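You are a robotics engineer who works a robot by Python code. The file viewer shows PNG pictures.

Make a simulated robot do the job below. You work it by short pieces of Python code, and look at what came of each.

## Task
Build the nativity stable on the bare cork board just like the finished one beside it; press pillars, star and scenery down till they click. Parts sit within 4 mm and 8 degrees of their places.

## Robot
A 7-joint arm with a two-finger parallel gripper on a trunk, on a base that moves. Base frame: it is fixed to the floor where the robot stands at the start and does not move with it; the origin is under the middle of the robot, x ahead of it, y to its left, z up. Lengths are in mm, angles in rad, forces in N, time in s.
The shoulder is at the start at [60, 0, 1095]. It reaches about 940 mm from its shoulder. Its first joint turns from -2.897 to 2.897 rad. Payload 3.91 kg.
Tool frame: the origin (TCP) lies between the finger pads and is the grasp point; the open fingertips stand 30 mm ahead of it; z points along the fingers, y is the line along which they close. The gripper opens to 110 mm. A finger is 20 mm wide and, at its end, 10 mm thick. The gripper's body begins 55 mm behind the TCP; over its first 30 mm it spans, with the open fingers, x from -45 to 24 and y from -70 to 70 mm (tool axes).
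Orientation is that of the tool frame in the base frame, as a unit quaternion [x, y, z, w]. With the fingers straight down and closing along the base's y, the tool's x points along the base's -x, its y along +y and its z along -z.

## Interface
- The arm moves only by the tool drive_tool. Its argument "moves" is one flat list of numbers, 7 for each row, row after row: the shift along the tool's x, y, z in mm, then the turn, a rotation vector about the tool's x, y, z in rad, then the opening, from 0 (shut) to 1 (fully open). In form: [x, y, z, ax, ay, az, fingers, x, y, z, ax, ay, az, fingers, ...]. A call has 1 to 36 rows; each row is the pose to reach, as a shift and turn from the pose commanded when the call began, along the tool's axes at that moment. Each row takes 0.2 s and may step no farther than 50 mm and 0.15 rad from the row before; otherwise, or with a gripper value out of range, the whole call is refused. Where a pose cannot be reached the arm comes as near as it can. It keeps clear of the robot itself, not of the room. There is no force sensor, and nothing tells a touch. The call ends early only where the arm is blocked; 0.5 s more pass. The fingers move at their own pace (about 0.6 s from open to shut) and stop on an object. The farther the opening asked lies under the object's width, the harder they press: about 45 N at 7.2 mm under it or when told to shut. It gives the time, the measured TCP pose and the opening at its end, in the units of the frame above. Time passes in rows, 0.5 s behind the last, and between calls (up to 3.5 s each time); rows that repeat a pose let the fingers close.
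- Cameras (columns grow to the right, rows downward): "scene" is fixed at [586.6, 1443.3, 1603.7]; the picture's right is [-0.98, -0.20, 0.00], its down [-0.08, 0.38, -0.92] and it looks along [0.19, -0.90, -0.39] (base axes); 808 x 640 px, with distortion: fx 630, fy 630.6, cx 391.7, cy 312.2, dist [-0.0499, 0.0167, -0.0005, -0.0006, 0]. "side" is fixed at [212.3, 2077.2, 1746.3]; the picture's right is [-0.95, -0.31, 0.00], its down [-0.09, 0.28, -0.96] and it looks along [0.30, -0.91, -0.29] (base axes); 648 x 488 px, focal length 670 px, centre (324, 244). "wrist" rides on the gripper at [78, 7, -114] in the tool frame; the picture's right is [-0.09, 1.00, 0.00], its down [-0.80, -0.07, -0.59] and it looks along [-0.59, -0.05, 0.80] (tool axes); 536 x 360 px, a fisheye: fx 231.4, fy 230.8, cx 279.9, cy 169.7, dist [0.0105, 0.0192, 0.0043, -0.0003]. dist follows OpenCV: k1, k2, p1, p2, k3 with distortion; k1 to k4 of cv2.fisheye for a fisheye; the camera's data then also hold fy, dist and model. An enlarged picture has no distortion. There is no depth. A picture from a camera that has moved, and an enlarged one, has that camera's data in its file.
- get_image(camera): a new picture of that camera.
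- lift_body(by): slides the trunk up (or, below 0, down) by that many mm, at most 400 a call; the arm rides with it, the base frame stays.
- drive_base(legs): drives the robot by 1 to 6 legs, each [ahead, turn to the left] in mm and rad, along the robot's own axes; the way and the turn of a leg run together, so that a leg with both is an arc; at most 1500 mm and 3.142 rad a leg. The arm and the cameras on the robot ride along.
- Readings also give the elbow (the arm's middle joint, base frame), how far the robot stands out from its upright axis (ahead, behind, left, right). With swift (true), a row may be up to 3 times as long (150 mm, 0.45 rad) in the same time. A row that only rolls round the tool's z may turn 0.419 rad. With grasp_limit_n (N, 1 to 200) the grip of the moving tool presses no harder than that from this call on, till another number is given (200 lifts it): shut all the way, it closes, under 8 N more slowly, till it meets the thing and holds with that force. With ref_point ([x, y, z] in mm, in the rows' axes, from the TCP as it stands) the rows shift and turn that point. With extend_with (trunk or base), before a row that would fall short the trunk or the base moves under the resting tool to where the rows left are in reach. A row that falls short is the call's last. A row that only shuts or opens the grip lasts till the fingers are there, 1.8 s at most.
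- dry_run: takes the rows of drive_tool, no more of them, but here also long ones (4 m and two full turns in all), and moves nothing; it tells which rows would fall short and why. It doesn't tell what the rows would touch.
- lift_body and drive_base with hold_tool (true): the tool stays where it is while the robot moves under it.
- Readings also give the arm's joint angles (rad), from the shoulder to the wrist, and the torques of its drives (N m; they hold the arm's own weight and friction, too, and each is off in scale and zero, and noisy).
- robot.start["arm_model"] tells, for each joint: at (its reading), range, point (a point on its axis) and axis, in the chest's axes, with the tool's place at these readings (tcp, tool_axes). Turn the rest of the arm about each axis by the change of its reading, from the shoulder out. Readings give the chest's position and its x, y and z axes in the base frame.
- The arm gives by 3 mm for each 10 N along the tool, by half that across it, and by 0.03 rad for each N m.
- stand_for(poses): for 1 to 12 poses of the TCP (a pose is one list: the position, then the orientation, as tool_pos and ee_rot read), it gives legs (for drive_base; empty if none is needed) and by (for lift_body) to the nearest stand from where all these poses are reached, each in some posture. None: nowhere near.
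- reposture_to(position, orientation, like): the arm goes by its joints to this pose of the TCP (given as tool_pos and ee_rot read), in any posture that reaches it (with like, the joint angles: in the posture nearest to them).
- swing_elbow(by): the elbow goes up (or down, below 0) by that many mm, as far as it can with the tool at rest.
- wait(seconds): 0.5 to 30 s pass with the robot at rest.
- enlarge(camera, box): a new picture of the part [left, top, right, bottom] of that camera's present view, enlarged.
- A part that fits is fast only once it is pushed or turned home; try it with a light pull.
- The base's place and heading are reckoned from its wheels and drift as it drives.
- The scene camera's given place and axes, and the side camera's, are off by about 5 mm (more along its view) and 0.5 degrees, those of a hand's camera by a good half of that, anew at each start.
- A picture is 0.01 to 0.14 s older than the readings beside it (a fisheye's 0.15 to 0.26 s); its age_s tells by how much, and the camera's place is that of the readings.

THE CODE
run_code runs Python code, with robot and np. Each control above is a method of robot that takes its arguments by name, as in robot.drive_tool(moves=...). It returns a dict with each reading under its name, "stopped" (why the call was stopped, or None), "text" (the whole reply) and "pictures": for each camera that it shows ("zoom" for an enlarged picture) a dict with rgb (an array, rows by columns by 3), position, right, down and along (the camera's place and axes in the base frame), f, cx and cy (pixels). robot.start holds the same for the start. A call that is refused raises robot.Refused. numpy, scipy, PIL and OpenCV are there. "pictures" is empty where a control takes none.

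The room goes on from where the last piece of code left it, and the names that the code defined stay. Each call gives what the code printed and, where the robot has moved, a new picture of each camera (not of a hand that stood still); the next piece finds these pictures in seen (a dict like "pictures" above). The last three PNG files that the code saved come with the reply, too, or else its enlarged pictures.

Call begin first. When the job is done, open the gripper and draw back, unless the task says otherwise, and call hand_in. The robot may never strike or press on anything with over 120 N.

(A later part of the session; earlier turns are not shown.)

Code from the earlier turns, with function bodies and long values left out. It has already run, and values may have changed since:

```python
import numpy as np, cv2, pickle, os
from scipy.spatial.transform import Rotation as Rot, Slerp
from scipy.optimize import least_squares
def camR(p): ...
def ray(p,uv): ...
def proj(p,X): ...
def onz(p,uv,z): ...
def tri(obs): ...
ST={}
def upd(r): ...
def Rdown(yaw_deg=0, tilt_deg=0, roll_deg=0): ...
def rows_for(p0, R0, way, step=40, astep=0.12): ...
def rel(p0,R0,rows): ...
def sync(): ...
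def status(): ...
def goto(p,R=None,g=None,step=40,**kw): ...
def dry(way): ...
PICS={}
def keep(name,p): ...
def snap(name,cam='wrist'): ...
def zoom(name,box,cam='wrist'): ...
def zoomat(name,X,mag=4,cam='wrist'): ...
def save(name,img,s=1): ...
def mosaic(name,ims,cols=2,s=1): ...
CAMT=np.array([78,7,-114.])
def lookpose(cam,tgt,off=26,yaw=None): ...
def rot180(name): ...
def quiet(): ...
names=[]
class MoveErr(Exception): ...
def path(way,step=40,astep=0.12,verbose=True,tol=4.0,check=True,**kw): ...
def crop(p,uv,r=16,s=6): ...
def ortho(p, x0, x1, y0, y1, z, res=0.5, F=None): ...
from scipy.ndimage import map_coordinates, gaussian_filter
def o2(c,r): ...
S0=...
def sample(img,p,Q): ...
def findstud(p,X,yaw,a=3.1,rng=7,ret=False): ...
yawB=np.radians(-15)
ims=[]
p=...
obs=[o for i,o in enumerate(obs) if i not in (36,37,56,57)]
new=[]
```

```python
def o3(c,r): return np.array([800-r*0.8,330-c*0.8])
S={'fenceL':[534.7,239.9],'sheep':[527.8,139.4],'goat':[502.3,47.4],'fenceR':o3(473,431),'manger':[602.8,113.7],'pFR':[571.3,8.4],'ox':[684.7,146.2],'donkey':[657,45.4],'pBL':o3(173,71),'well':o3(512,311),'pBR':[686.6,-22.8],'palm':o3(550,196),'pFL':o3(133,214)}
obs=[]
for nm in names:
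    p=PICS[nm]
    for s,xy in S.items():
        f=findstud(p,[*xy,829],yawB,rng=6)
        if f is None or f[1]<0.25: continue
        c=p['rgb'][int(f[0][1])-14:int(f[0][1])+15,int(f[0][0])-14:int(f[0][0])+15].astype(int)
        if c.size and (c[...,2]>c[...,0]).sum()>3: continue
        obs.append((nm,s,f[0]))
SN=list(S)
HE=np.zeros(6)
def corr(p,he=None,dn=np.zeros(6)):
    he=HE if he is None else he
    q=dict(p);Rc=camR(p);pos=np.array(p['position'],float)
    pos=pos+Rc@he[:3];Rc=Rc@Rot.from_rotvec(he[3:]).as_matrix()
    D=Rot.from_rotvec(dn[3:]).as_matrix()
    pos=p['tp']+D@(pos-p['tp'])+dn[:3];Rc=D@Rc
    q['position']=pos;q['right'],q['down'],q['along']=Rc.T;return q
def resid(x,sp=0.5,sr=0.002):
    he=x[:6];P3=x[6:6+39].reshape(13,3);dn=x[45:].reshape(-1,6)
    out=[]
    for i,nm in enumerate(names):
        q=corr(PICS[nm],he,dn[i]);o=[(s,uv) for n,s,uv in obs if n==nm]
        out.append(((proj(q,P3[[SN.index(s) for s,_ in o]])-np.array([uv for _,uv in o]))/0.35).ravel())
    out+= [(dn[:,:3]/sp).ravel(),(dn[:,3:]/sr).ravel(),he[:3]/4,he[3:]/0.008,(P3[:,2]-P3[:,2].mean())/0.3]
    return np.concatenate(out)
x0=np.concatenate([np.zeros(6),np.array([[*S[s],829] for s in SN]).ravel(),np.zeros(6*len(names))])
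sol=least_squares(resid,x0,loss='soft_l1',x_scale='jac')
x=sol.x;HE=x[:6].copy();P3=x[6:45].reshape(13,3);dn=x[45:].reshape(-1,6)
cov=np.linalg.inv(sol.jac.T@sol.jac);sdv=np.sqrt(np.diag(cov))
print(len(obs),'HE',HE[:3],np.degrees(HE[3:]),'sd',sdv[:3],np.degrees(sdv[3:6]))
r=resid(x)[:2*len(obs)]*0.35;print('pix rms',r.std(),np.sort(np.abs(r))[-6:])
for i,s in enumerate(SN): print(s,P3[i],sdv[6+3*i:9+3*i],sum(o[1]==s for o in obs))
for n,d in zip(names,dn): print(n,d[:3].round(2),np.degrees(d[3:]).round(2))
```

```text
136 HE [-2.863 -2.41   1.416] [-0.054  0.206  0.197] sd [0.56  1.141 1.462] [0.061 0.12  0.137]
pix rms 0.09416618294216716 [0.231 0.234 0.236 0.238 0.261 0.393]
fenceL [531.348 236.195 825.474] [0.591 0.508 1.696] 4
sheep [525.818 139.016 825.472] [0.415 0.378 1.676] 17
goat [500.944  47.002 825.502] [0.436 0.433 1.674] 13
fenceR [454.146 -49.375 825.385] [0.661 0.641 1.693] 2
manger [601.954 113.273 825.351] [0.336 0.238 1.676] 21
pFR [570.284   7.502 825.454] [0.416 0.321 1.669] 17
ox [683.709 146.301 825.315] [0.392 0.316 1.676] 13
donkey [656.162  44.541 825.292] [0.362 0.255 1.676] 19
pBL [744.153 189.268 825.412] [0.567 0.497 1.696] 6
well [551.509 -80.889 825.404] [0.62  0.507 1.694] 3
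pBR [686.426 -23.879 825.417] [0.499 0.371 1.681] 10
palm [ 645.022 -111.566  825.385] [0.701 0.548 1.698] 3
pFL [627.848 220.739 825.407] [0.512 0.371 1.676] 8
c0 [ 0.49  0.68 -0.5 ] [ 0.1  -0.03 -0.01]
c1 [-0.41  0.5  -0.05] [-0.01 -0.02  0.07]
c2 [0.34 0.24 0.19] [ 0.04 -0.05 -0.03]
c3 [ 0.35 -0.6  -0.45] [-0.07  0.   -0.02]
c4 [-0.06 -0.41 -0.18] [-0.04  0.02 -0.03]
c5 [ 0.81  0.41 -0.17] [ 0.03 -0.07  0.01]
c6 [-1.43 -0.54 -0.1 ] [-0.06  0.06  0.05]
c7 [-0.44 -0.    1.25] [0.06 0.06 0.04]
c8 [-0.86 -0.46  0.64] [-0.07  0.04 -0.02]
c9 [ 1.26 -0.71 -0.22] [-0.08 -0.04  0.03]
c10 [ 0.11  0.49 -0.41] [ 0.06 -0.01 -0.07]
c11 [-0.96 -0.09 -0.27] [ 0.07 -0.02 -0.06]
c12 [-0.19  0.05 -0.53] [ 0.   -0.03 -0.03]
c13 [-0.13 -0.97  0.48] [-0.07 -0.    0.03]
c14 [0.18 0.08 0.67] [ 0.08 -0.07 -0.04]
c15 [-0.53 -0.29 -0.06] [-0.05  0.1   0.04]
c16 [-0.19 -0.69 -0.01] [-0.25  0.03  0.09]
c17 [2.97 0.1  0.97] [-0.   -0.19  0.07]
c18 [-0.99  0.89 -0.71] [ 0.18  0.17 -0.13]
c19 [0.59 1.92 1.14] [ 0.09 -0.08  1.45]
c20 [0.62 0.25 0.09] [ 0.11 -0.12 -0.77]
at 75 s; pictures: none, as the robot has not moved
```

```python
STUD={s:P3[i].copy() for i,s in enumerate(SN)}
stale=set(new)
def settle(t=0.5): upd(robot.wait(seconds=t))
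new=[]
goto([620,100,1100],Rdown(-15))
for yaw,tilt,roll,D in [(-15,-30,0,330),(-15,0,30,330),(-15,0,-30,330),(-15,-20,0,330),(75,25,0,330),(75,-35,0,330),(-105,25,0,330),(-105,-35,0,330)]:
    R=Rdown(yaw,tilt,roll)
    d=R.apply(np.array([-78*0.75,-3,114.])); d/=np.linalg.norm(d)
    p_=np.array([630,100,825.])-d*D-R.apply(CAMT)
    print(p_)
    if p_[2]<960: print('low');continue
    try:
        path([(p_+[0,0,90],R,1),(p_,R,1)],verbose=False)
    except MoveErr as e:
        print(e);continue
    settle();nm='c%d'%(len(names));zoom(nm,[180,0,380,200]);names.append(nm);new.append(nm)
    goto(p_+[0,0,90],verbose=False)
mosaic('a',new,cols=4,s=0.5)
```

```text
t 77.3 p [ 620.4   99.1 1100.3] err [ 0.4 -0.9  0.3] rerr(deg) [ 0.24  0.08 -0.29] open 110.0 q [-0.237, 0.07, -0.262, 2.101, 0.026, 0.977, -0.021]
[ 656.139   93.746 1016.779]
[536.784  32.701 980.83 ]
[583.247 206.103 980.106]
[ 623.578  102.471 1018.531]
[592.63  -36.67  957.008]
low
[ 640.554  142.186 1013.707]
[667.37  236.67  957.008]
low
[ 619.446   57.814 1013.707]
dry: would fall short: row 23, 24 (row 23: joint 3, 6, 7 at its end (1 is at the shoulder); short by 3.0 mm and 0.087 rad; another posture of the arm reaches the last pose; with extend_with the robot looks for a place from which the rows are in reach)
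at 98 s; pictures: scene, wrist, side, a.png
```

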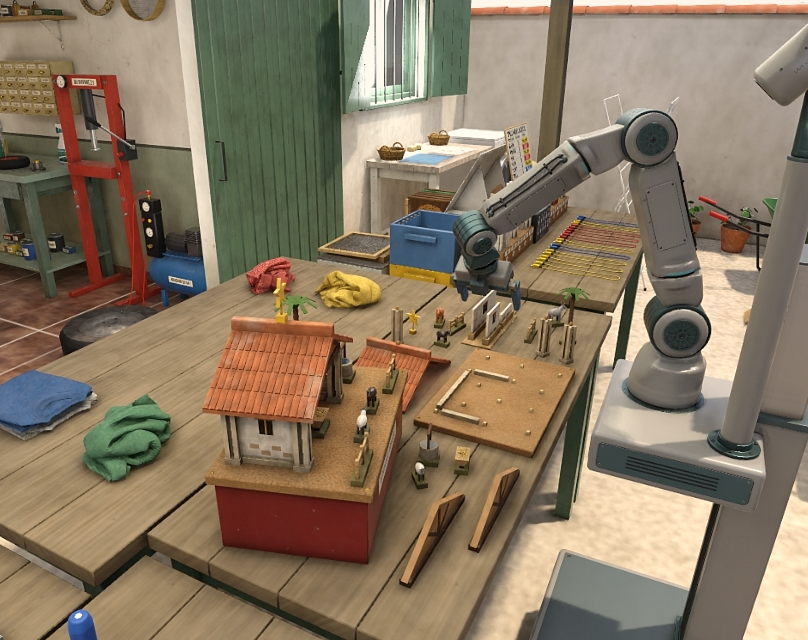

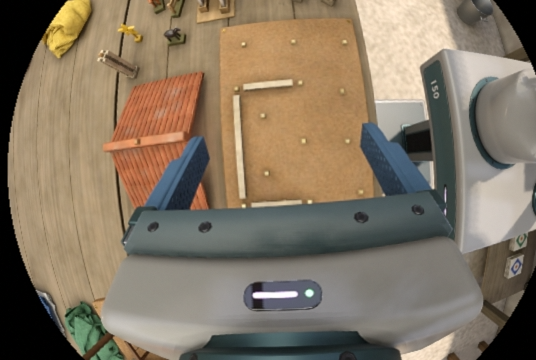

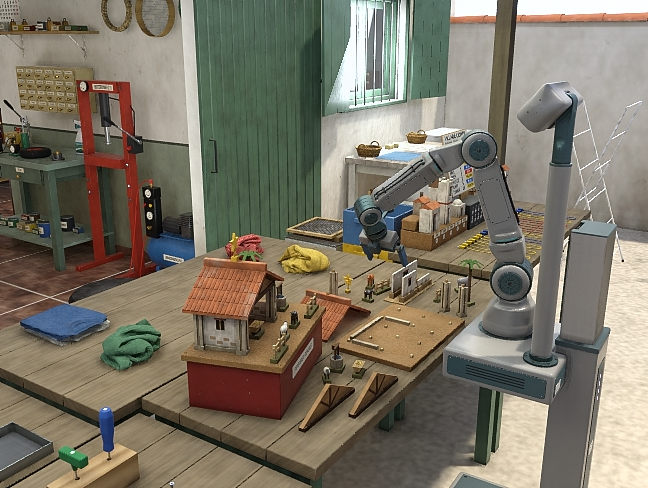

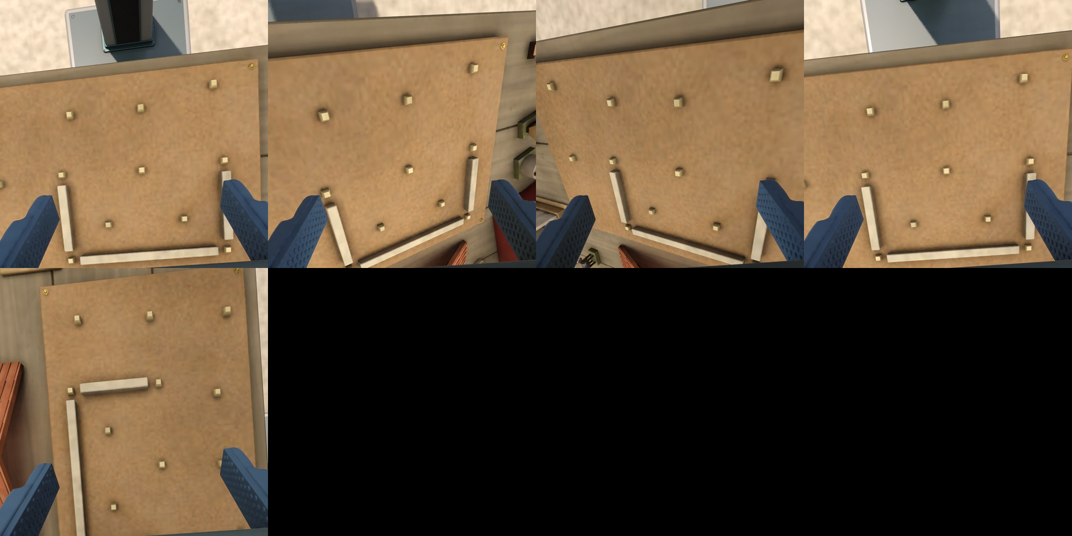

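```python
def studobs(p,studs=None,rng=5,thr=0.25):
    q=corr(p);out=[]
    for s in (studs or SN):
        f=findstud(q,STUD[s],yawB,rng=rng)
        if f is None or f[1]<thr: continue
        c=p['rgb'][max(0,int(f[0][1])-14):int(f[0][1])+15,max(0,int(f[0][0])-14):int(f[0][0])+15].astype(int)
        if c.size and (c[...,2]>c[...,0]).sum()>3: continue
        out.append((s,f[0]))
    return out
obs=[(nm,s,uv) for nm in names for s,uv in studobs(PICS[nm])]
def resid(x,sp=0.6,sr=0.0012):
    he=x[:6];P3=x[6:6+39].reshape(13,3);dn=x[45:].reshape(-1,6)
    out=[]
    for i,nm in enumerate(names):
        q=corr(PICS[nm],he,dn[i]);o=[(s,uv) for n,s,uv in obs if n==nm]
        out.append(((proj(q,P3[[SN.index(s) for s,_ in o]])-np.array([uv for _,uv in o]))/0.15).ravel())
    w=np.array([0.15 if n in stale else 1 for n in names])[:,None]
    out+= [(w*dn[:,:3]/sp).ravel(),(w*dn[:,3:]/sr).ravel(),he[:3]/3,he[3:]/0.006,(P3[:,2]-P3[:,2].mean())/0.2]
    return np.concatenate(out)
x0=np.concatenate([HE,np.array([STUD[s] for s in SN]).ravel(),np.zeros(6*len(names))])
sol=least_squares(resid,x0,loss='soft_l1',f_scale=2,x_scale='jac')
x=sol.x;HE=x[:6].copy();P3=x[6:45].reshape(13,3);dn=x[45:].reshape(-1,6)
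cov=np.linalg.inv(sol.jac.T@sol.jac);sdv=np.sqrt(np.diag(cov))
print(len(obs),'HE',HE[:3],np.degrees(HE[3:]),'sd',sdv[:3],np.degrees(sdv[3:6]))
r=resid(x)[:2*len(obs)]*0.15;print('pix rms',r.std(),np.sort(np.abs(r))[-6:])
STUD={s:P3[i].copy() for i,s in enumerate(SN)}
good=[i for i,n in enumerate(names) if n not in stale]
print('pose noise',dn[good,:3].std(0),np.degrees(dn[good,3:].std(0)))
a=STUD['pFL']-STUD['pFR']+STUD['pBL']-STUD['pBR'];yawB=np.arctan2(a[1],a[0])-np.pi/2
O=np.mean([STUD[s] for s in('pFL','pFR','pBL','pBR')],0);print(np.degrees(yawB),O,sdv[8])
for s in SN: print(s,STUD[s],Rot.from_euler('z',-yawB).apply(STUD[s]-O).round(2))
for i,n in enumerate(names): PICS[n]['dn']=dn[i]
```

```text
186 HE [-2.725 -0.924  0.339] [-0.028  0.179  0.237] sd [0.292 0.43  1.199] [0.029 0.051 0.069]
pix rms 0.06258507620014045 [0.163 0.165 0.17  0.172 0.176 0.196]
pose noise [0.757 0.508 0.587] [0.042 0.041 0.037]
-15.168736734757786 [657.675  98.337 827.679] 0.5891868219443752
fenceL [532.192 236.095 827.728] [-157.16  100.12    0.05]
sheep [526.636 138.987 827.705] [-137.11    4.95    0.03]
goat [501.761  47.2   827.734] [-137.1   -90.15    0.05]
fenceR [454.91  -49.045 827.669] [-157.14 -195.3    -0.01]
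manger [602.583 113.237 827.626] [-57.07  -0.04  -0.05]
pFR [570.885   7.731 827.654] [ -60.06 -110.16   -0.03]
ox [684.141 146.164 827.614] [13.03 53.09 -0.07]
donkey [656.584  44.615 827.564] [ 13.   -52.14  -0.12]
pBL [744.483 188.958 827.737] [ 60.07 110.18   0.06]
well [552.14  -80.57  827.641] [ -55.04 -200.29   -0.04]
pBR [686.808 -23.726 827.649] [  60.06 -110.19   -0.03]
palm [ 645.541 -111.215  827.602] [  43.12 -205.43   -0.08]
pFL [628.524 220.387 827.676] [-60.07 110.17  -0.  ]
at 98 s; pictures: none, as the robot has not moved
```

```python
lib5=r'''
FR={'yaw':yawB,'O':np.array([O[0],O[1],0.])}
def Rw(): return Rot.from_euler('z',FR['yaw'])
def w2b(X): return Rw().inv().apply(np.array(X,float)-FR['O'])
def b2w(X): return Rw().apply(np.array(X,float))+FR['O']
def upd(r):
    ST['r']=r; ST['p']=w2b(r['tool_pos']); ST['R']=Rw().inv()*Rot.from_quat(r['ee_rot']); ST['o']=r['opening']
    return r
def tob(p):
    q=dict(p);q['position']=w2b(p['position'])
    for k in('right','down','along'): q[k]=Rw().inv().apply(np.array(p[k],float))
    return q
def keep(name,p,cam='wrist'):
    q=tob(p);q['tp']=ST['p'].copy();q['tq']=ST['R'].as_quat();q['cp']=ST['cp'].copy();q['cR']=ST['cR'];q['o']=ST['o']
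    if cam=='wrist': q=corr(q)
    elif cam in FIX:
        q['position']=FIX[cam][0];q['right'],q['down'],q['along']=FIX[cam][1].T
    PICS[name]=q;return q
FIX={}
def snap(name,cam='wrist'): return keep(name,robot.get_image(camera=cam)['pictures'][cam],cam)
def zoom(name,box,cam='wrist'): return keep(name,robot.enlarge(camera=cam,box=[int(round(b)) for b in box])['pictures']['zoom'],cam)
def zoomat(name,X,w=60,cam='wrist'):
    p=snap('_',cam);H,W=p['rgb'].shape[:2]
    u,v=proj(p,X);u=np.clip(u,w,W-w);v=np.clip(v,w,H-w)
    return zoom(name,[u-w,v-w,u+w,v+w],cam)
def gridortho(p,cx,cy,z,r=40,res=0.2,step=10,ry=None):
    ry=ry or r
    im=ortho(p,cx-r,cx+r,cy-ry,cy+ry,z,res).copy();ov=im.copy()
    for x in np.arange(np.ceil((cx-r)/step)*step,cx+r,step):
        v=int(round((cx+r-x)/res));cv2.line(ov,(0,v),(im.shape[1],v),(0,255,255),1)
    for y in np.arange(np.ceil((cy-ry)/step)*step,cy+ry,step):
        u=int(round((cy+ry-y)/res));cv2.line(ov,(u,0),(u,im.shape[0]),(0,255,255),1)
    im=cv2.addWeighted(im,0.75,ov,0.25,0)
    for x in np.arange(np.ceil((cx-r)/step)*step,cx+r,step): cv2.putText(im,'%d'%x,(0,int((cx+r-x)/res)-2),0,0.4,(255,255,0))
    for y in np.arange(np.ceil((cy-ry)/step)*step,cy+ry,step*2): cv2.putText(im,'%d'%y,(int((cy+ry-y)/res)+2,10),0,0.4,(255,255,0))
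    return im
'''
OLD={}
for n,p in PICS.items(): OLD[n]=corr(p,HE,p.get('dn',np.zeros(6)))
cpw,cRw=ST['cp'],ST['cR']
exec(lib5);open('lib5.py','w').write(lib5)
for n,p in OLD.items(): PICS[n]=tob(p)
upd(ST['r']);ST['cp']=w2b(cpw);ST['cR']=Rw().inv()*cRw
STUD={s:w2b(STUD[s]) for s in SN};yawB=0.0
status()
goto([-30,0,1130],Rdown(0))
for nm,p_ in [('r1',[-90,-330,1130]),('r2',[30,-330,1130]),('r3',[150,-260,1130])]:
    goto(p_,Rdown(0));settle();zoom(nm,[190,0,370,180])
save('a',PICS['r1']['rgb'],1.5);save('b',PICS['r2']['rgb'],1.5);save('c',PICS['r3']['rgb'],1.5)
```

```text
t 98.2 p [ -27.682   39.91  1101.9  ] err [ 0.316  2.069 -1.807] rerr(deg) [ 0.01  0.25 -0.16] open 110.0 q [-0.227, 0.218, 0.19, 2.019, -0.62, 1.264, -0.838]
t 101.4 p [ -29.699   -0.423 1129.5  ] err [ 0.301 -0.423 -0.5  ] rerr(deg) [ 0.1   0.13 -0.35] open 110.0 q [-0.03, 0.051, -0.023, 2.028, 0.003, 1.068, 0.028]
t 103.6 p [ -89.406 -330.134 1129.6  ] err [ 0.594 -0.134 -0.4  ] rerr(deg) [ 0.2   0.26 -0.23] open 110.0 q [0.478, 0.244, -0.384, 1.799, 0.099, 1.124, -0.874]
t 105.2 p [  28.858 -329.154 1130.7  ] err [-1.142  0.846  0.7  ] rerr(deg) [ 0.08  0.24 -0.23] open 110.0 q [0.421, 0.475, -0.323, 1.461, 0.152, 1.237, -0.742]
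t 107.0 p [ 150.976 -261.752 1128.9  ] err [ 0.976 -1.752 -1.1  ] rerr(deg) [-0.06  0.45 -0.23] open 110.0 q [0.29, 0.679, -0.272, 1.112, 0.169, 1.377, -0.517]
at 107 s; pictures: scene, wrist, side, a.png, b.png, c.png
```

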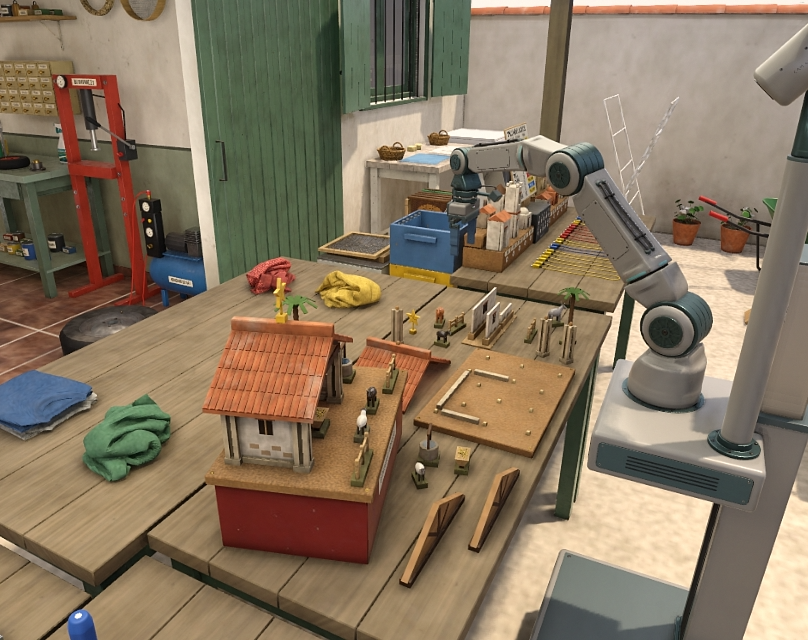

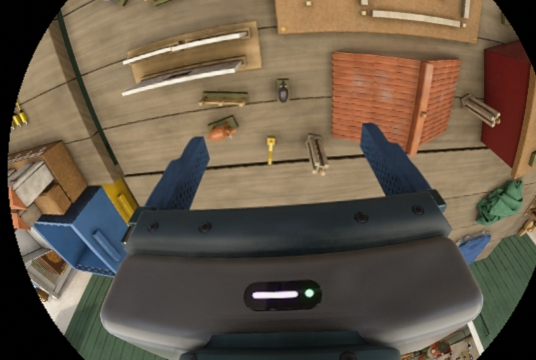

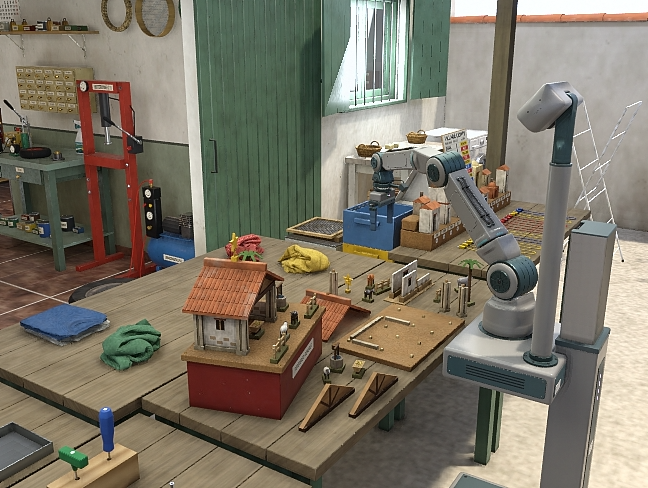

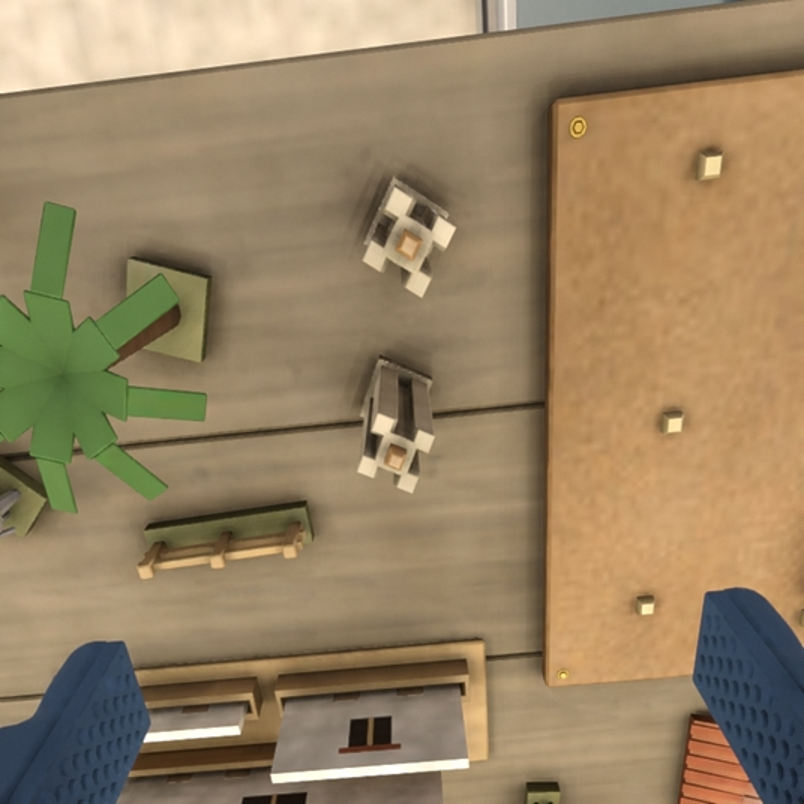

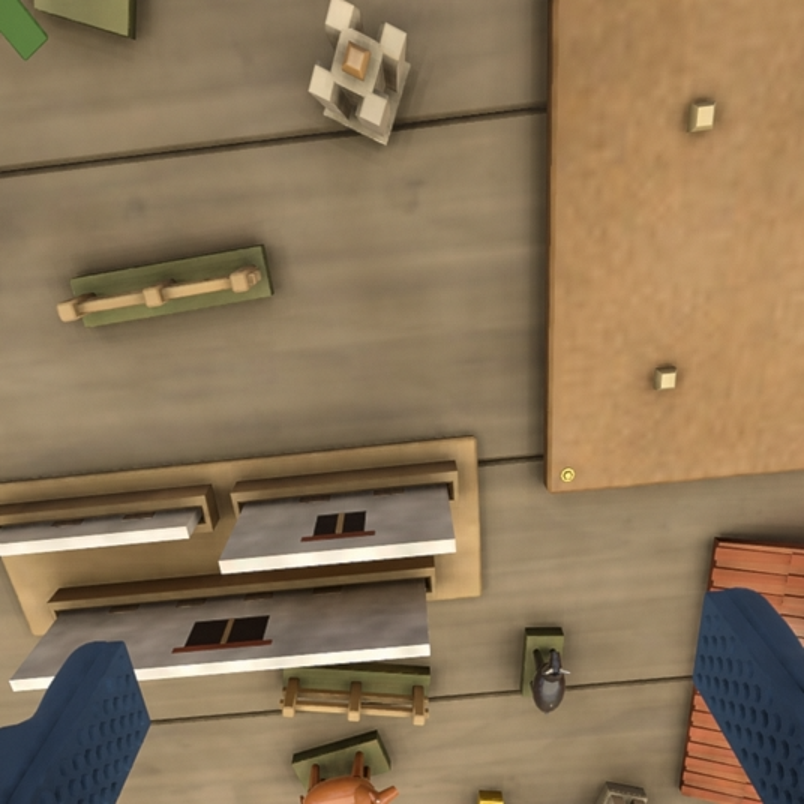

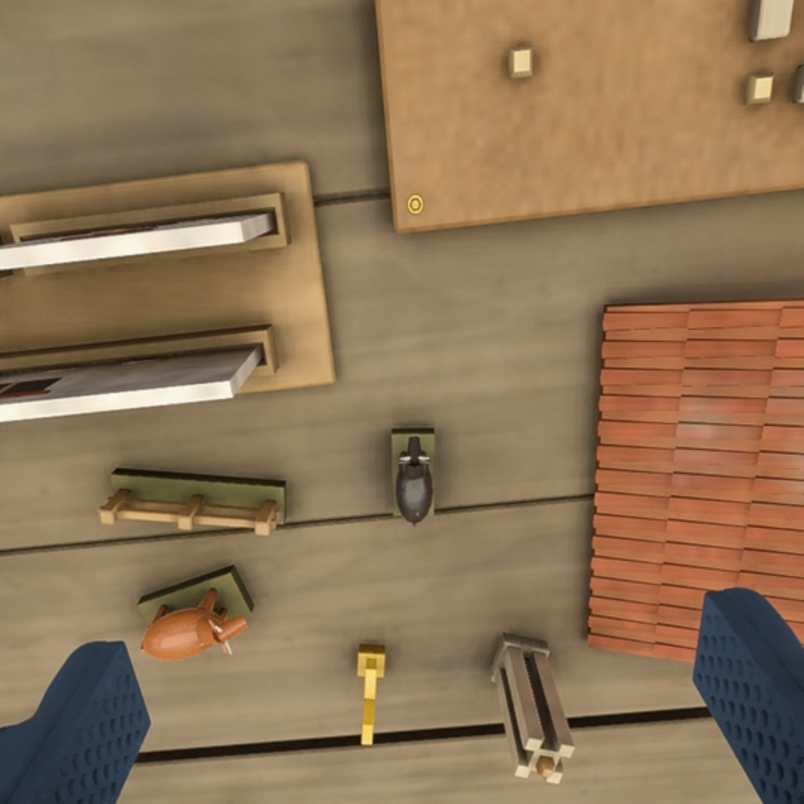

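```python
def T(label,*a,s=1.5):
    o=[(PICS[a[i]],(np.array(a[i+1])+0.5)/s-0.5) for i in range(0,len(a),2)]
    X,e=tri(o);print(label,X.round(1),e.round(1));return X
T('screw BR','r1',(563,675),'r2',(568,475),'r3',(415,204))
T('board corner BR','r1',(550,685),'r2',(553,490),'r3',(400,231))
T('palm stud','r1',(646,606),'r2',(665,378),'r3',(521,62))
T('crack@board','r2',(546,459),'r3',(388,194))
T('rack corner','r1',(485,641),'r2',(476,437),'r3',(305,161))
T('pil1 peg','r1',(396,457),'r2',(355,61))
T('pil1 corner top','r1',(408,483),'r2',(373,108))
T('fence1 base','r1',(306,502),'r2',(263,245))
T('fence1 post','r1',(219,561),'r2',(154,296))
T('wallL top','r1',(468,767),'r2',(455,551),'r3',(243,243))
T('wallL top2','r1',(272,781),'r2',(220,573))
T('wallB top','r2',(429,653),'r3',(233,397))
T('wallR top','r1',(239,734),'r2',(188,538))
T('goat base','r2',(564,636),'r3',(435,433))
T('fence2 post','r2',(354,715),'r3',(185,521))
T('ox base','r2',(379,737),'r3',(233,572))
T('roof corner','r2',(716,541),'r3',(605,307))
for nm,p_ in [('l1',[-60,300,1100]),('l2',[50,250,1100]),('l3',[-90,430,1130]),('l4',[190,60,1130])]:
    goto(p_,Rdown(0));settle();zoom(nm,[190,0,370,180])
mosaic('a',['l1','l2'],s=1.5);mosaic('b',['l3','l4'],s=1.5)
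```

```text
screw BR [  84.  -250.5  821.8] [0.4 0.4 0.2]
board corner BR [  93.  -257.6  817.1] [0.4 0.8 0.4]
palm stud [  42.1 -205.4  823.6] [0.4 0.6 0.4]
crack@board [  79.1 -260.7  808.2] [1.2 1.2]
rack corner [  64.5 -295.9  807.3] [0.1 0.3 0.4]
pil1 peg [ -77.9 -335.9  917.5] [0.1 0.1]
pil1 corner top [ -66.5 -332.   914.3] [0.1 0.1]
fence1 base [ -28.6 -389.5  806.6] [0.3 0.3]
fence1 post [ -17.1 -432.3  851. ] [0.1 0.1]
wallL top [  87.4 -313.7  901.8] [0.4 0.6 0.2]
wallL top2 [  86.7 -418.4  902.2] [0.1 0.1]
wallB top [ 137.8 -328.7  898.8] [0.1 0.1]
wallR top [  86.3 -443.4  854.5] [0.3 0.3]
goat base [ 180.7 -248.4  813. ] [0.2 0.2]
fence2 post [ 201.3 -375.3  848.5] [0. 0.]
ox base [ 244.9 -366.7  809.8] [0.7 0.7]
roof corner [ 133.2 -163.7  805.9] [0.1 0.1]
t 111.0 p [ -58.628  299.662 1099.6  ] err [ 1.372 -0.338 -0.4  ] rerr(deg) [ 0.08  0.24 -0.23] open 110.0 q [-0.703, 0.293, 0.003, 1.801, 0.002, 1.049, 0.726]
t 112.8 p [  51.322  248.759 1098.6  ] err [ 1.322 -1.241 -1.4  ] rerr(deg) [ 0.05  0.47 -0.23] open 110.0 q [-0.525, 0.443, -0.042, 1.574, 0.024, 1.129, 0.497]
t 115.0 p [ -88.988  430.372 1128.3  ] err [ 1.012  0.372 -1.7  ] rerr(deg) [ 0.07  0.36 -0.23] open 110.0 q [-0.888, 0.461, 0.051, 1.461, -0.021, 1.222, 0.962]
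t 118.5 p [ 191.131   60.585 1129.3  ] err [ 1.131  0.585 -0.7  ] rerr(deg) [ 0.2   0.26 -0.23] open 110.0 q [-0.152, 0.635, -0.091, 1.169, 0.058, 1.342, 0.086]
at 119 s; pictures: scene, wrist, side, a.png, b.png
```

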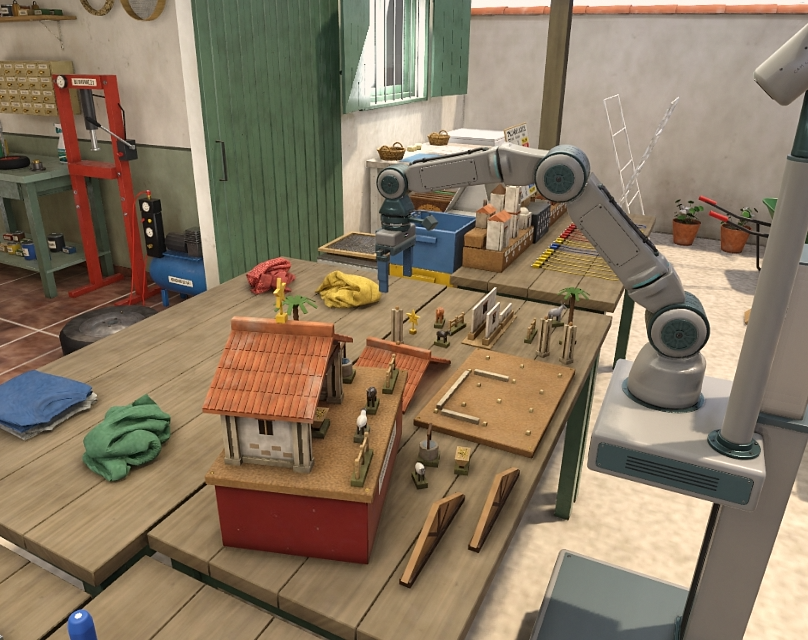

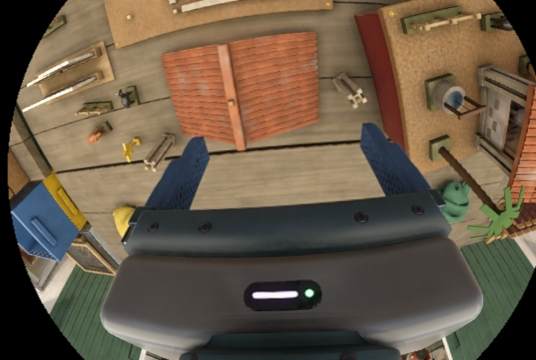

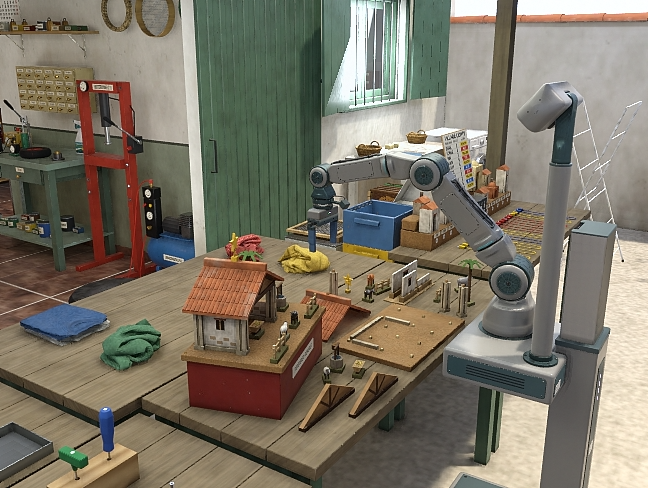

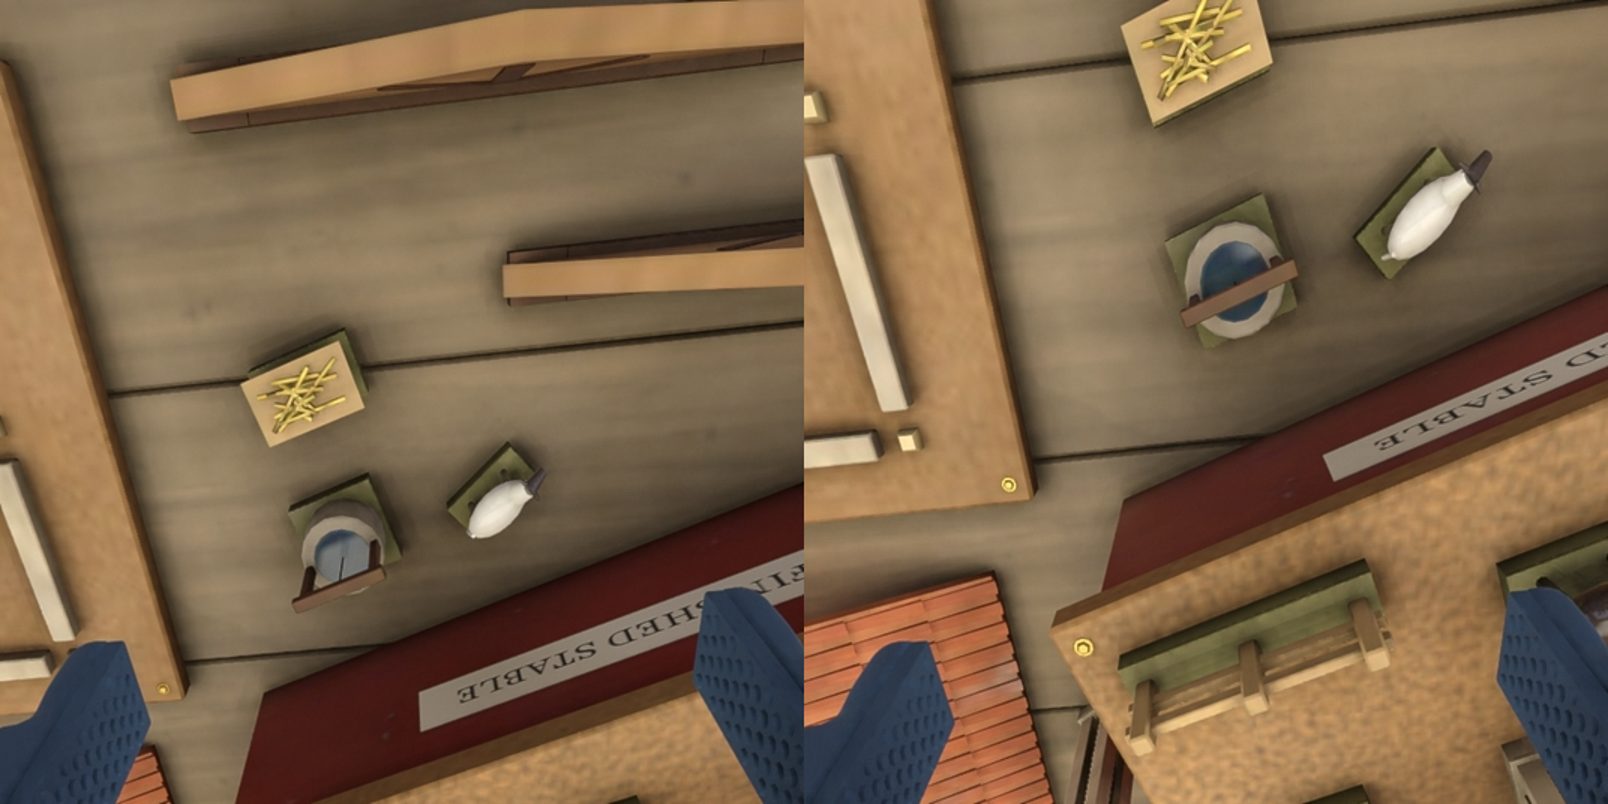

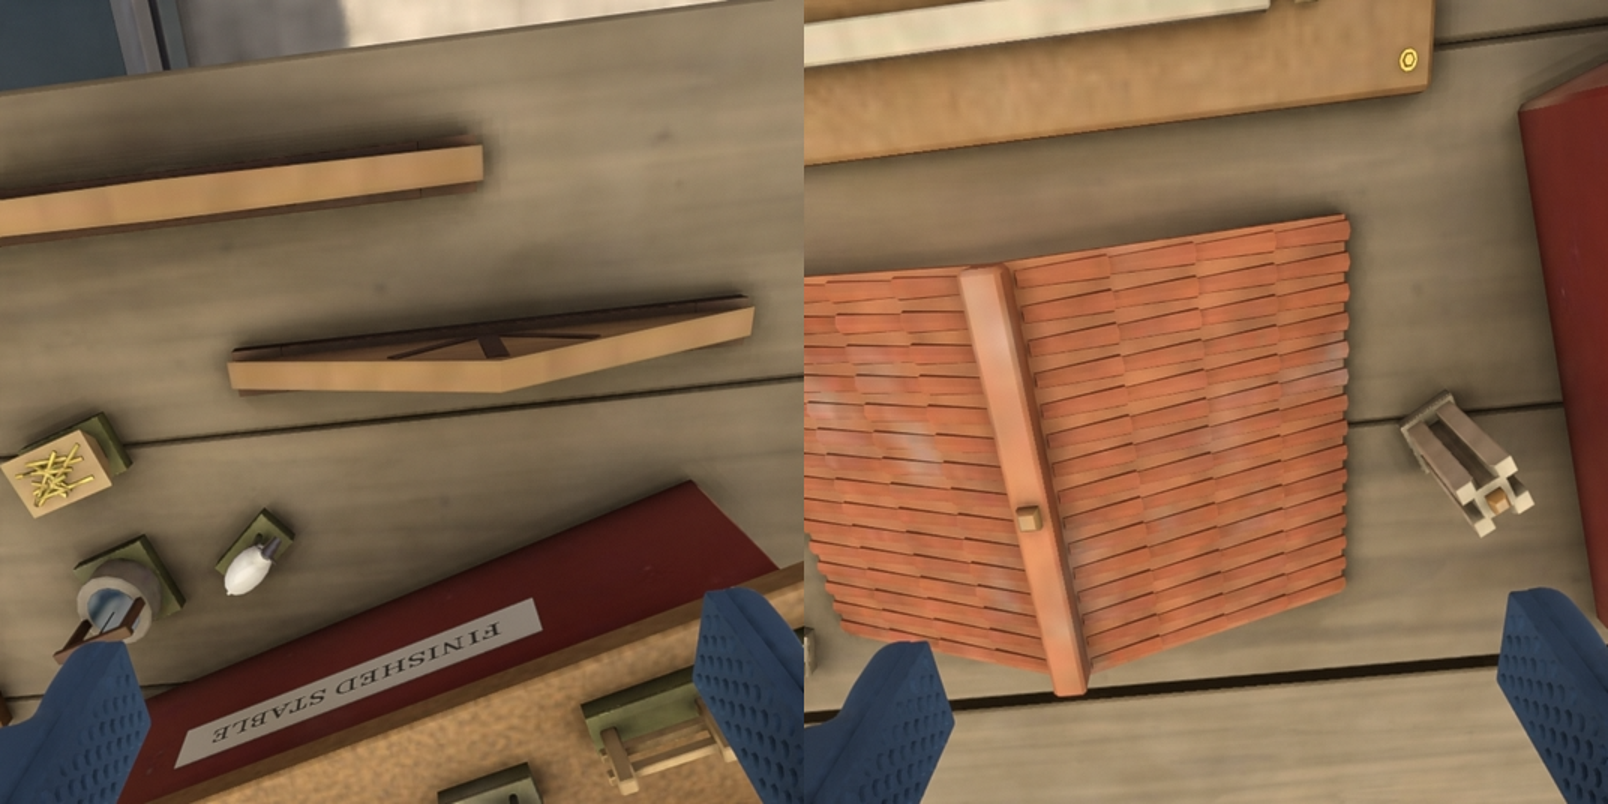

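```python
def hp(p,x0,x1,y0,y1,z,res=0.5):
    im=ortho(p,x0,x1,y0,y1,z,res).astype(float).sum(2)
    if (im==0).mean()>0.001: return None
    return gaussian_filter(im,1.0)-gaussian_filter(im,8)
def sweep(ns,x0,x1,y0,y1,zs):
    ns=[n for n in ns if all(hp(PICS[n],x0,x1,y0,y1,z) is not None for z in (zs[0],zs[-1]))]
    sc_=[]
    for z in zs:
        A=np.array([hp(PICS[n],x0,x1,y0,y1,z).ravel() for n in ns]);A/=A.std(1,keepdims=True)
        sc_.append((A.mean(0)**2).mean())
    return len(ns),zs[int(np.argmax(sc_))],np.round(max(sc_),2)
print('board',sweep(names,-120,-75,-60,40,np.arange(812,828,0.5)))
print('board',sweep(names,-40,0,-80,60,np.arange(812,828,0.5)))
print('sill',sweep(names,-40,30,-117,-103,np.arange(824,840,0.5)))
print('table',sweep(names,-20,95,165,190,np.arange(795,815,0.5)))
print('table',sweep(names,-225,-200,-30,80,np.arange(795,815,0.5)))
ims=[gridortho(PICS[n],0,110,831,r=80,res=0.25,ry=30) for n in('c10','c7','c16')]+[gridortho(PICS[n],0,110,820,r=80,res=0.25,ry=30) for n in('c10','c7','c16')]
mosaic('a',ims,cols=6)
```

```text
board (22, np.float64(819.5), np.float64(0.92))
board (19, np.float64(819.5), np.float64(0.91))
sill (21, np.float64(831.0), np.float64(0.95))
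table (5, np.float64(802.0), np.float64(0.59))
table (6, np.float64(801.0), np.float64(0.33))
at 119 s; pictures: a.png
```

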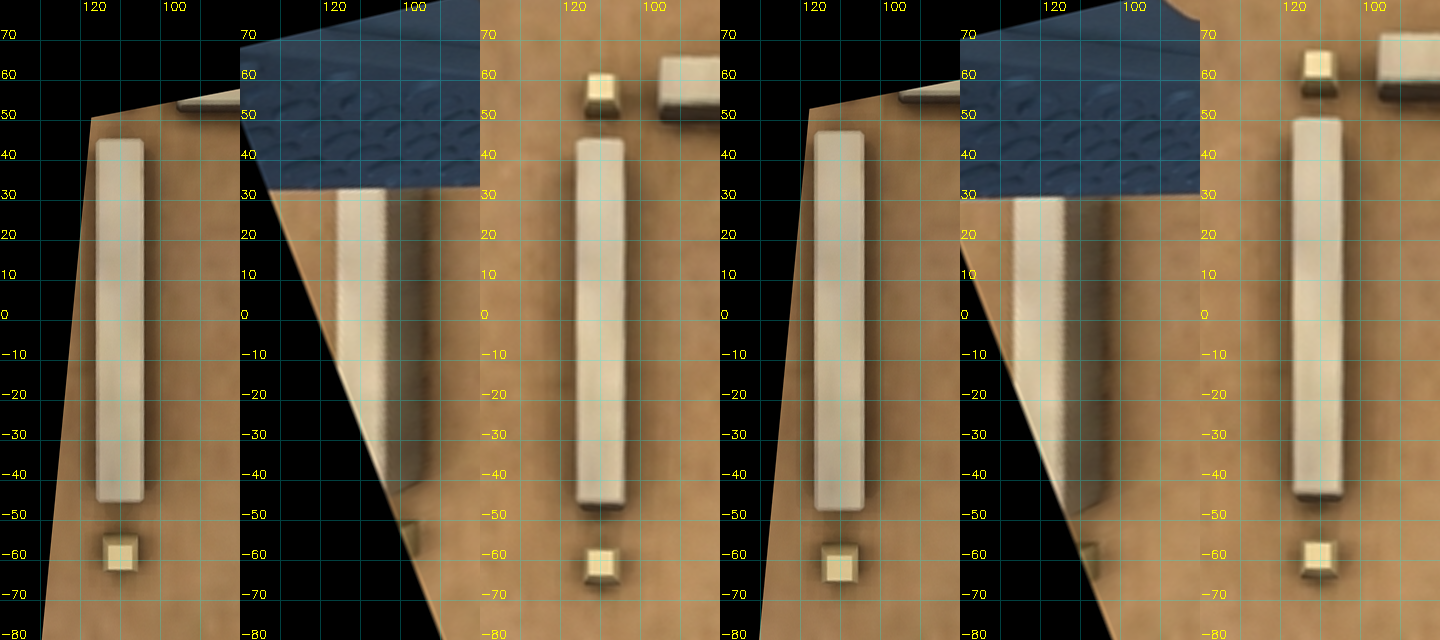

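```python
lib6=r'''
from scipy.ndimage import map_coordinates, gaussian_filter
def box(x0,x1,y0,y1,z0,z1,edges=True): return (np.array([x0,y0,z0],float),np.array([x1,y1,z1],float),edges)
def cbox(lx,ly,z0,z1,cx=0,cy=0,edges=True): return box(cx-lx/2,cx+lx/2,cy-ly/2,cy+ly/2,z0,z1,edges)
def edgepts(model,ds=1.5,inset=1.2):
    Pp=[];D=[]
    for b in model:
        if len(b)==2:   # free segment
            a,c=np.array(b[0],float),np.array(b[1],float);L=np.linalg.norm(c-a)
            for t in np.linspace(inset,L-inset,max(2,int(L/ds))): Pp.append(a+(c-a)*t/L);D.append((c-a)/L)
            continue
        lo,hi,e=b
        if not e: continue
        for ax in range(3):
            o=[i for i in range(3) if i!=ax];L=hi[ax]-lo[ax]
            for a in(lo,hi):
                for c in(lo,hi):
                    if e=='top' and not(ax!=2 and c is hi): continue
                    if e=='nobot' and (ax!=2 and c is lo): continue
                    for t in np.linspace(inset,L-inset,max(2,int(L/ds))):
                        q=np.zeros(3);q[ax]=lo[ax]+t;q[o[0]]=a[o[0]];q[o[1]]=c[o[1]];Pp.append(q);D.append(np.eye(3)[ax])
    return np.array(Pp),np.array(D)
def visible(model,Pp,cam):
    d=cam-Pp;d/=np.linalg.norm(d,axis=1,keepdims=True);d[np.abs(d)<1e-9]=1e-9;vis=np.ones(len(Pp),bool)
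    for b in model:
        if len(b)==2: continue
        lo,hi=b[0]+0.05,b[1]-0.05
        t1=(lo-Pp)/d;t2=(hi-Pp)/d;tn=np.minimum(t1,t2).max(1);tf=np.maximum(t1,t2).min(1)
        vis&=~((tf>tn)&(tf>0))
    return vis
def prep(p):
    if 'lg' not in p:
        im=p['rgb'].astype(np.float32)
        p['lg']=np.stack([gaussian_filter(np.log(im[...,c]+25),0.7) for c in range(3)],-1)
        m=((im[...,2]>im[...,0]*1.35+4)&(im[...,2]>im[...,1]*1.08)).astype(np.uint8)
        p['fm']=cv2.dilate(cv2.morphologyEx(m,cv2.MORPH_OPEN,np.ones((3,3))),np.ones((7,7)))>0
    return p
def poseT(x):
    return np.array(x[:3],float),Rot.from_euler('xyz',[x[4],x[5],x[3]],degrees=True)
def measure(p,model,t,R,rng,EP=None,mask=True):
    prep(p);Pp,D=EP if EP is not None else edgepts(model)
    vis=visible(model,Pp,R.inv().apply(p['position']-t));idx=np.where(vis)[0]
    W=R.apply(Pp[idx])+t;uv=proj(p,W);tg=proj(p,W+R.apply(D[idx])*0.5)-uv
    ln=np.linalg.norm(tg,axis=1);tg/=ln[:,None]+1e-9;nr=np.stack([-tg[:,1],tg[:,0]],1)
    scl=p['f']/np.median((W-p['position'])@p['along']);k=max(1.5,rng*scl)
    H,Wd=p['rgb'].shape[:2];ok=(uv[:,0]>k+2)&(uv[:,0]<Wd-k-3)&(uv[:,1]>k+2)&(uv[:,1]<H-k-3)&(ln>0.1*scl)
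    if mask: ok[ok]&=~p['fm'][uv[ok,1].astype(int),uv[ok,0].astype(int)]
    idx,uv,nr,tg=idx[ok],uv[ok],nr[ok],tg[ok]
    ss=np.arange(-k-0.5,k+0.51,0.25);G=0
    for o in(-1.5,0,1.5):
        q=uv[:,None]+nr[:,None]*ss[None,:,None]+tg[:,None]*o
        G=G+np.stack([map_coordinates(p['lg'][...,c],[q[...,1],q[...,0]],order=1,mode='nearest') for c in range(3)],-1)/3
    g=np.linalg.norm(G[:,4:]-G[:,:-4],axis=2);s2=ss[2:-2]
    pk=np.zeros_like(g,bool);pk[:,1:-1]=(g[:,1:-1]>=g[:,2:])&(g[:,1:-1]>=g[:,:-2])
    gw=np.sqrt(g)*pk*np.exp(-0.5*(s2/k)**2*1.5);j=gw.argmax(1);gm=g[np.arange(len(j)),j]*pk[np.arange(len(j)),j]
    ok=gm>0.035
    return idx[ok],(uv+nr*s2[j][:,None])[ok],nr[ok],np.minimum(gm[ok]/0.15,1),scl
def fit(pics,mfun,x0,free,rngs=(3,2,1.2,0.8,0.6),prior=None,verbose=True,mask=True):
    # x=[x,y,z,yaw,rx,ry,shape...]; mfun(shape)->model
    pics=[PICS[p] if isinstance(p,str) else p for p in pics];x=np.array(x0,float);xi=x.copy();free=list(free)
    mk=(lambda x:mfun(*x[6:])) if callable(mfun) else (lambda x:mfun)
    for rng in rngs:
        m0=mk(x);E0=edgepts(m0);t,R=poseT(x)
        J={}
        for i in free:
            if i>=6:
                xx=x.copy();xx[i]+=1e-4;E1=edgepts(mk(xx))[0]
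                if E1.shape!=E0[0].shape: xx[i]-=2e-4;J[i]=-(edgepts(mk(xx))[0]-E0[0])/1e-4
                else: J[i]=(E1-E0[0])/1e-4
        M=[measure(p,m0,t,R,rng,E0,mask) for p in pics];xb=x.copy()
        def f(v):
            xx=xb.copy();xx[free]=v;t,R=poseT(xx);Pp=E0[0]+sum(J[i]*(xx[i]-xb[i]) for i in J);out=[]
            for p,(idx,uv,nr,w,scl) in zip(pics,M):
                if len(idx): out.append(((proj(p,R.apply(Pp[idx])+t)-uv)*nr).sum(1)/scl*w)
            out.append(np.array([(xx[i]-xi[i])*(0.3/prior[i] if prior and i in prior else 0.01) for i in free]))
            return np.concatenate(out)
        s=least_squares(f,x[free],loss='cauchy',f_scale=max(0.15,rng/4));x[free]=s.x
    r=f(s.x)
    if verbose: print('fit',x.round(2),'n',[len(m[0]) for m in M],'med',np.median(np.abs(r)).round(2))
    return x
def overlay(p,model,x,size=400,pad=1.25,col=(255,0,0)):
    p=PICS[p] if isinstance(p,str) else p
    if callable(model): model=model(*x[6:])
    t,R=poseT(x);Pp,D=edgepts(model,1.0,0);Pp=Pp[visible(model,Pp,R.inv().apply(p['position']-t))]
    uv=proj(p,R.apply(Pp)+t);H,W=p['rgb'].shape[:2];u2=np.clip(uv,0,[W,H]);c=(u2.max(0)+u2.min(0))/2;r=max(10,(u2.max(0)-u2.min(0)).max()/2*pad);s=size/2/r
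    M=np.array([[1/s,0,c[0]-r],[0,1/s,c[1]-r]]);im=cv2.warpAffine(p['rgb'],M,(size,size),flags=cv2.INTER_CUBIC|cv2.WARP_INVERSE_MAP)
    for u in (uv-c+r)*s: cv2.circle(im,(int(u[0]*16),int(u[1]*16)),10,col,-1,cv2.LINE_AA,4)
    return im
'''
exec(lib6);open('lib6.py','w').write(lib6)
ZB=819.5;ZT=802.
ims=[gridortho(PICS['l1'],-25,265,813,r=100,res=0.3,ry=80),gridortho(PICS['l2'],-25,265,813,r=100,res=0.3,ry=80),gridortho(PICS['l3'],-25,265,813,r=100,res=0.3,ry=80)]
mosaic('a',ims,cols=3)
ims=[gridortho(PICS['r3'],230,-310,813,r=100,res=0.3,ry=140),gridortho(PICS['r1'],-70,-410,813,r=100,res=0.3,ry=110)]
mosaic('b',ims,cols=2)
```

```text
at 119 s; pictures: a.png, b.png
```

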